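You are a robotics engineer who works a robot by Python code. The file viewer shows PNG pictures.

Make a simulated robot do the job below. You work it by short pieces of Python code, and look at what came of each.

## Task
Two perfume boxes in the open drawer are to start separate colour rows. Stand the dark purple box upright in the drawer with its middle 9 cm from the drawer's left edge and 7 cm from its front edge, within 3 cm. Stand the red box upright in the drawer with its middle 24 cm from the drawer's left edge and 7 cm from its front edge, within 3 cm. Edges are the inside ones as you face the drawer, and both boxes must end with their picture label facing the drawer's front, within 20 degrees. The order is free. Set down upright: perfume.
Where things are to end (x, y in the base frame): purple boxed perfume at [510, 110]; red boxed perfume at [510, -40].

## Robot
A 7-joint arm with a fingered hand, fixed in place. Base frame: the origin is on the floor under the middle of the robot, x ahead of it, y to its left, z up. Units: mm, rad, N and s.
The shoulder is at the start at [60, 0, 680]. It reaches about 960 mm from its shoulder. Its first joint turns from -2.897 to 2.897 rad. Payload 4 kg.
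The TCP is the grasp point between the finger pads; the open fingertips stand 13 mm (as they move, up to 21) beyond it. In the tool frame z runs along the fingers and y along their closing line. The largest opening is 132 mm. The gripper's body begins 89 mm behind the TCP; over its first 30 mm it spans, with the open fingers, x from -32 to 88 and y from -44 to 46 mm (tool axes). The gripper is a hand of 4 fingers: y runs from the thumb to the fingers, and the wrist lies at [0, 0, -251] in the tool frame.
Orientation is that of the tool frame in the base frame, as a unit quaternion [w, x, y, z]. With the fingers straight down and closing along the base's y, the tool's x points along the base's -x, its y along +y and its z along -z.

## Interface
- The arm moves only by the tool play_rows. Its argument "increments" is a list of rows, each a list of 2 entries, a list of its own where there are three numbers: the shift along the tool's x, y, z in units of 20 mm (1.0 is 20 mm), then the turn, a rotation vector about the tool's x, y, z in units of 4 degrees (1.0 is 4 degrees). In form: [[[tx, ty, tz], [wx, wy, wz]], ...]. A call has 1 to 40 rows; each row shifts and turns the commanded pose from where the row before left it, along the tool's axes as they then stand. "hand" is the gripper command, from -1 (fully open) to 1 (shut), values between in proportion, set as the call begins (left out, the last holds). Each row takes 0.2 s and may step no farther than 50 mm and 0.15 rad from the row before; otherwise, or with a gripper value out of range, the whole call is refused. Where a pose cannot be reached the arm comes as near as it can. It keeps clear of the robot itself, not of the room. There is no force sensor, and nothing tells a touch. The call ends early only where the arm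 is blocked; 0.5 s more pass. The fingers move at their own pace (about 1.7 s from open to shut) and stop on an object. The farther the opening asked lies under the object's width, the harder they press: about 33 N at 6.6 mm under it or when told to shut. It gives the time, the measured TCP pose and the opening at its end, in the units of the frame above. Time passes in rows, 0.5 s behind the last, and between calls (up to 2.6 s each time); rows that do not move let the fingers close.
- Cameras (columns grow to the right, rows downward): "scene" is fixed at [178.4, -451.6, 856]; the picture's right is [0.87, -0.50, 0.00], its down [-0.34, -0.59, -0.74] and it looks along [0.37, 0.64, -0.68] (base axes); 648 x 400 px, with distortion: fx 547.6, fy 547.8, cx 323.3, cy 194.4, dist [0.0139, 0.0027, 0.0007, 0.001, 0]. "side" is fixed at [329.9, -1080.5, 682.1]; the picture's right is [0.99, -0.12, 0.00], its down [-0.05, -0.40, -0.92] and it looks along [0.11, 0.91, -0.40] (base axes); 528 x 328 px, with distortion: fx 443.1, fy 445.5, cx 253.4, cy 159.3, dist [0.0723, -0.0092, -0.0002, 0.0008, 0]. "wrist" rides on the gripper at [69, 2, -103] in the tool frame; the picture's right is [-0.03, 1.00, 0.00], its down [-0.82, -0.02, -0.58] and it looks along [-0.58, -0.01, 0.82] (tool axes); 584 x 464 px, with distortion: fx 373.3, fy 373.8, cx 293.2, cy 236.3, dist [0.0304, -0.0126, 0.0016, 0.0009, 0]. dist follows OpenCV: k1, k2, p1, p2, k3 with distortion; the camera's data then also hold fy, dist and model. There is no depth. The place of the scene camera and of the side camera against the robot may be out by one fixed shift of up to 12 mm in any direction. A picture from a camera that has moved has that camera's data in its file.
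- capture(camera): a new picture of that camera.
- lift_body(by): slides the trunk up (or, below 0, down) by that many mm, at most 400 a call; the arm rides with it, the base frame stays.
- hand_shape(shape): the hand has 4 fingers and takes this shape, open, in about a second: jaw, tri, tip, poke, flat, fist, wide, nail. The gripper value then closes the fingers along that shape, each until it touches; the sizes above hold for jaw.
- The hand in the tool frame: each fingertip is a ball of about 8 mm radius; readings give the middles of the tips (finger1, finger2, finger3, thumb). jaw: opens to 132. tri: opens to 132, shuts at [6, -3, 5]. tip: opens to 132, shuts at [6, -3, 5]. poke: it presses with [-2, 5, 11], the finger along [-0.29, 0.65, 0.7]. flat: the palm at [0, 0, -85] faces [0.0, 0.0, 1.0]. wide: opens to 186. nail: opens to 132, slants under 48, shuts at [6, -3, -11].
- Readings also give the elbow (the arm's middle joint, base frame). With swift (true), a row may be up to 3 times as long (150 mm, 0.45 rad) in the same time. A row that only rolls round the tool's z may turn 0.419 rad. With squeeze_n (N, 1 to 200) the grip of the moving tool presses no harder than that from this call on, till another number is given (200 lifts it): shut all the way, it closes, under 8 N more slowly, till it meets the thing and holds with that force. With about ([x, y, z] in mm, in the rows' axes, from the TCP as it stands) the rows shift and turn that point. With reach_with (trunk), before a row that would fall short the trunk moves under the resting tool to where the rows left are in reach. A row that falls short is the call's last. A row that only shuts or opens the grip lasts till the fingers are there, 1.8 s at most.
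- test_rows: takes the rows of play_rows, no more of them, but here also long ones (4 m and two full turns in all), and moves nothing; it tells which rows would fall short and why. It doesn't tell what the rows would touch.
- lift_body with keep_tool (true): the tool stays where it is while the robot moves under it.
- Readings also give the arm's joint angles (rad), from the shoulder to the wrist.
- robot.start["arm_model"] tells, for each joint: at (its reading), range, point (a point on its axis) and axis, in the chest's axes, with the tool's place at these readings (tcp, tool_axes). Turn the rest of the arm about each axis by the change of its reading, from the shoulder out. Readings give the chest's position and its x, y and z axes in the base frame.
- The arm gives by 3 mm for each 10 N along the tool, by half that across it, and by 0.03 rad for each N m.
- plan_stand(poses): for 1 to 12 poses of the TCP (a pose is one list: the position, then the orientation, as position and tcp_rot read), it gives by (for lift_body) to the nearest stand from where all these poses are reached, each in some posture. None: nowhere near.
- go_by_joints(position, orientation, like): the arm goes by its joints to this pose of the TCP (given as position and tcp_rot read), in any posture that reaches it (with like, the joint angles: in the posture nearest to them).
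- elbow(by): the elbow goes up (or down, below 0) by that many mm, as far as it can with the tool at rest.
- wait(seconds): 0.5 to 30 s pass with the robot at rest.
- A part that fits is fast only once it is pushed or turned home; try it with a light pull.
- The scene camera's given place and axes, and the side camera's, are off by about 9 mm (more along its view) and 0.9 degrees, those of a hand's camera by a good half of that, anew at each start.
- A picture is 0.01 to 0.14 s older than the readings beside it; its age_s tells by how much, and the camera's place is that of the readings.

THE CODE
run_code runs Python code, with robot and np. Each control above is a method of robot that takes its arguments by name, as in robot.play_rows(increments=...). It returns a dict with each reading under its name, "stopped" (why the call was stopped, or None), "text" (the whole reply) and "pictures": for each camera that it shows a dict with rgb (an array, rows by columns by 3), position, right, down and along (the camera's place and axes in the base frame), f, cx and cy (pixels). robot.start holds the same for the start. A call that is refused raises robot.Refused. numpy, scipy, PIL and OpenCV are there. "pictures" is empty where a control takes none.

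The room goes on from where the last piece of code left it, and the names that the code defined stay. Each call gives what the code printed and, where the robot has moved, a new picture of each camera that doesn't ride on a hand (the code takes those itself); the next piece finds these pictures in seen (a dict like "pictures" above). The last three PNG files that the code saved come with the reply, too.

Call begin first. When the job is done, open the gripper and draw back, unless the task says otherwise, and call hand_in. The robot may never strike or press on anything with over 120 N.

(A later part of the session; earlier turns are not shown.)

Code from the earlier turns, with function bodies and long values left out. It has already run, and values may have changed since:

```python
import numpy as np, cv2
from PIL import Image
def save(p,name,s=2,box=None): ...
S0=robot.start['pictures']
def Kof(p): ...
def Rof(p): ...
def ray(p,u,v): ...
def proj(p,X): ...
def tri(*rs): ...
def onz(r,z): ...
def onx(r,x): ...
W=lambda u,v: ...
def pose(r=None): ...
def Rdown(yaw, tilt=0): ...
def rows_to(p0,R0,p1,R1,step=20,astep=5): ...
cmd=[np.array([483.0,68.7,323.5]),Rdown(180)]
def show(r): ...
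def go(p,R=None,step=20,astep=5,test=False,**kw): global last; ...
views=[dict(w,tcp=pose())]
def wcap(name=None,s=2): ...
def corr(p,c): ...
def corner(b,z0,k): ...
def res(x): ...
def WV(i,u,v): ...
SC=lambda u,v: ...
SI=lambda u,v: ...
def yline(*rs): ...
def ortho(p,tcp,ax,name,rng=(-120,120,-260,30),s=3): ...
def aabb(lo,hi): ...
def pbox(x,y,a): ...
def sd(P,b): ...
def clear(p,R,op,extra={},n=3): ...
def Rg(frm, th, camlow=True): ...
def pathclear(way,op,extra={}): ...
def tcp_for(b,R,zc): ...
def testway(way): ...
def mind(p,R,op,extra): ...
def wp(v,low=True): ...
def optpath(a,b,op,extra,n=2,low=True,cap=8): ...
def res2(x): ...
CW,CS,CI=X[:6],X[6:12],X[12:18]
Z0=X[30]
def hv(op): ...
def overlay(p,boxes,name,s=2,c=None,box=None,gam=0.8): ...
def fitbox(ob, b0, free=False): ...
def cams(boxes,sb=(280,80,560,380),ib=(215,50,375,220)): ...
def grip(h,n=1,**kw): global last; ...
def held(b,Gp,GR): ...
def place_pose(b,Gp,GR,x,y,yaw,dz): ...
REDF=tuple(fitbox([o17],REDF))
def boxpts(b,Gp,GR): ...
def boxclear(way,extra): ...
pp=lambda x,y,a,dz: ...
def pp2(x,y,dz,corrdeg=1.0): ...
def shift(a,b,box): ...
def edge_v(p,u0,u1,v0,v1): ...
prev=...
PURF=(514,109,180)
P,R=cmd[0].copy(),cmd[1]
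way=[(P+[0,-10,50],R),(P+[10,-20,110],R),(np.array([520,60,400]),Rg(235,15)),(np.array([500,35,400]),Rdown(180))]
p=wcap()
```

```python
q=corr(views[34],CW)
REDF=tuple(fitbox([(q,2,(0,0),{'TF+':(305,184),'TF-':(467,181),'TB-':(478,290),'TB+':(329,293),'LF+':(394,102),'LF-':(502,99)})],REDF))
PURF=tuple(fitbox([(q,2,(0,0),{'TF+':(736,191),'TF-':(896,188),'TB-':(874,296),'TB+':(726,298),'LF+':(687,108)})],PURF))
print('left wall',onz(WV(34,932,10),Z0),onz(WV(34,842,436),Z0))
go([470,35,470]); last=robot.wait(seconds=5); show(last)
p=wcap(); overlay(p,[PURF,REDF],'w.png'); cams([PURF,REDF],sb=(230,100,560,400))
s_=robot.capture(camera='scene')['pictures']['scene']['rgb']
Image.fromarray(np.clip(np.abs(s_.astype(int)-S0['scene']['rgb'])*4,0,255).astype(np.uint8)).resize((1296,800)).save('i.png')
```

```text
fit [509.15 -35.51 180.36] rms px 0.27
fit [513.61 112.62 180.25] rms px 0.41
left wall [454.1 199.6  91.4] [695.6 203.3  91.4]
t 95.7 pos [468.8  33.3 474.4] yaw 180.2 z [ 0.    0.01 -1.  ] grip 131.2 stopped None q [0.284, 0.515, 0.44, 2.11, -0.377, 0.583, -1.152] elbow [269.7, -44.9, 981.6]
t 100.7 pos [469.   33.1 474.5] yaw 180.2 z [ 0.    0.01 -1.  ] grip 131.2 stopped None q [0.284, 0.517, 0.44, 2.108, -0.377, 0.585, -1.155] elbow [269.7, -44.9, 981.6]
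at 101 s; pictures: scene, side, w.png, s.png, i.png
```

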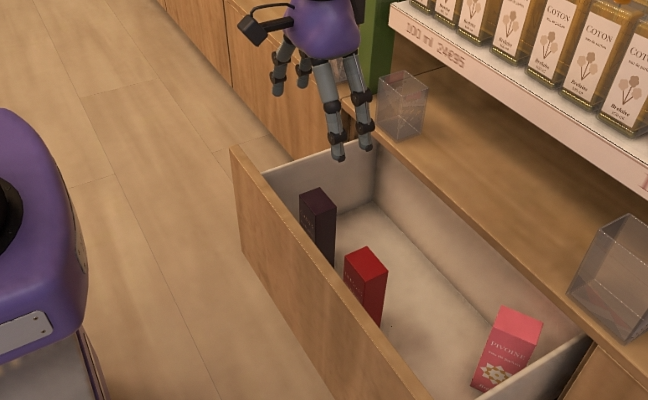

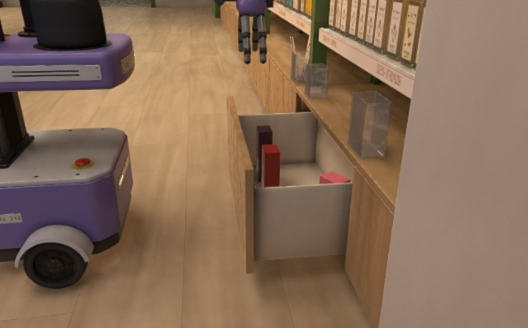

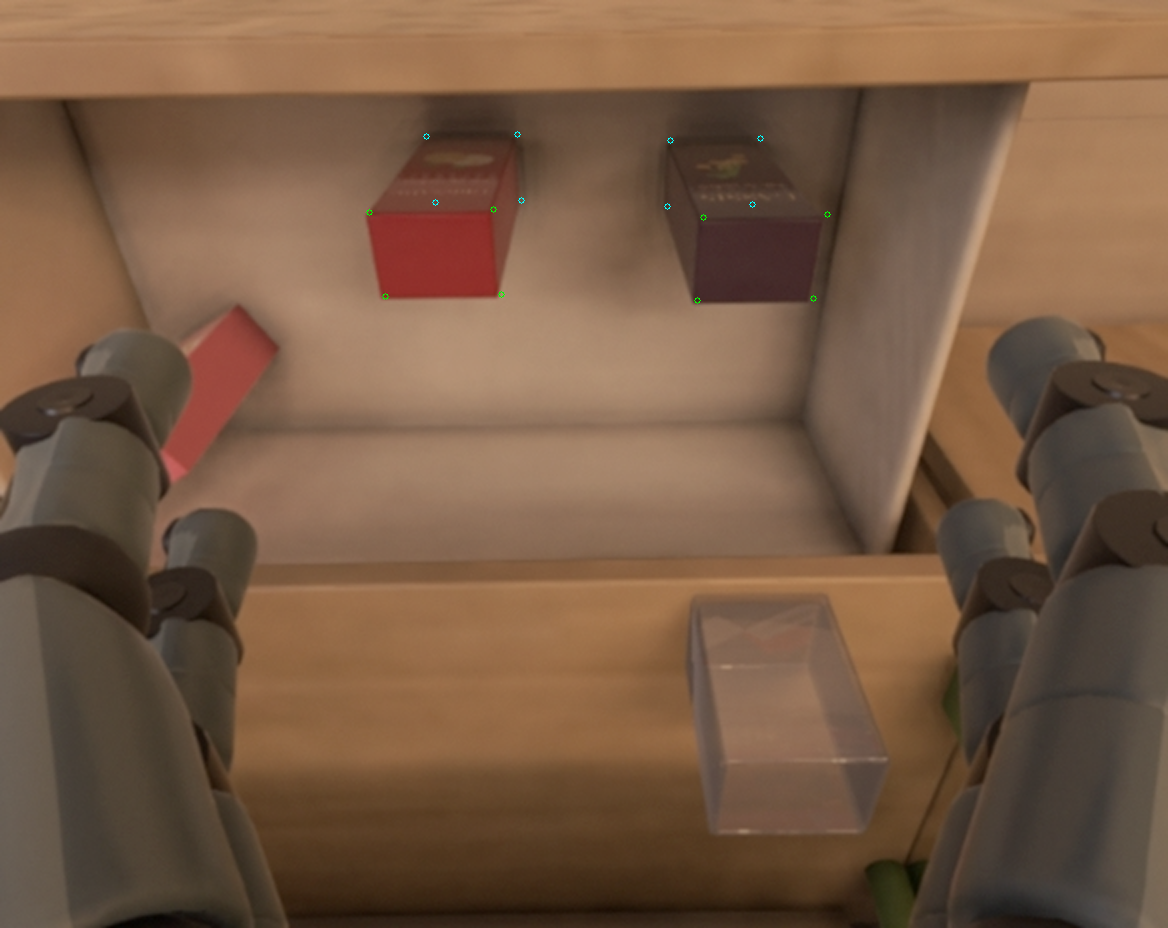

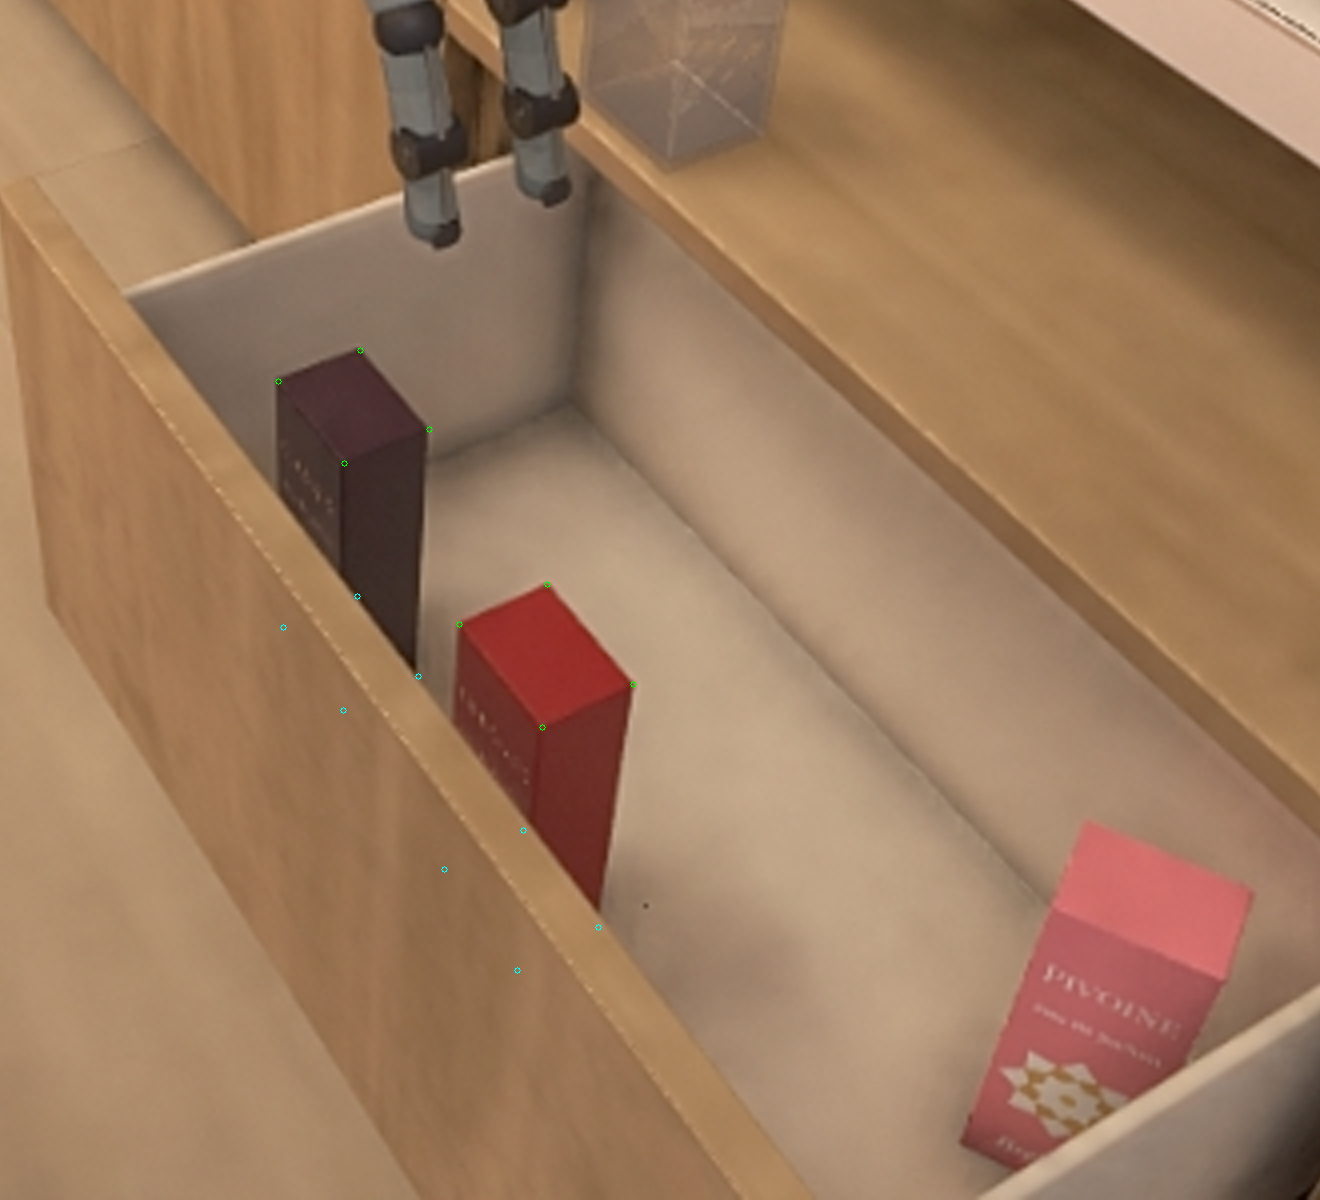

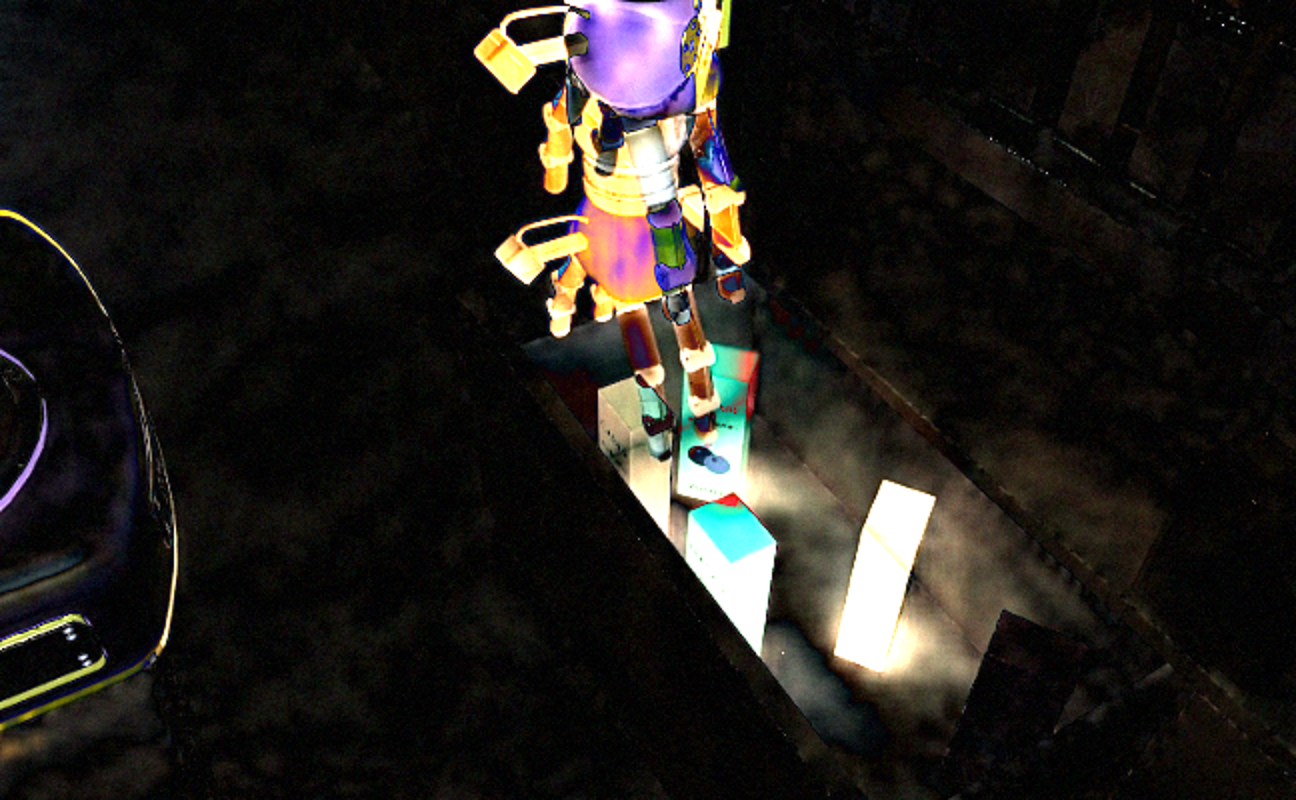

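Request:
hand_in()

```text
Handed in.
```

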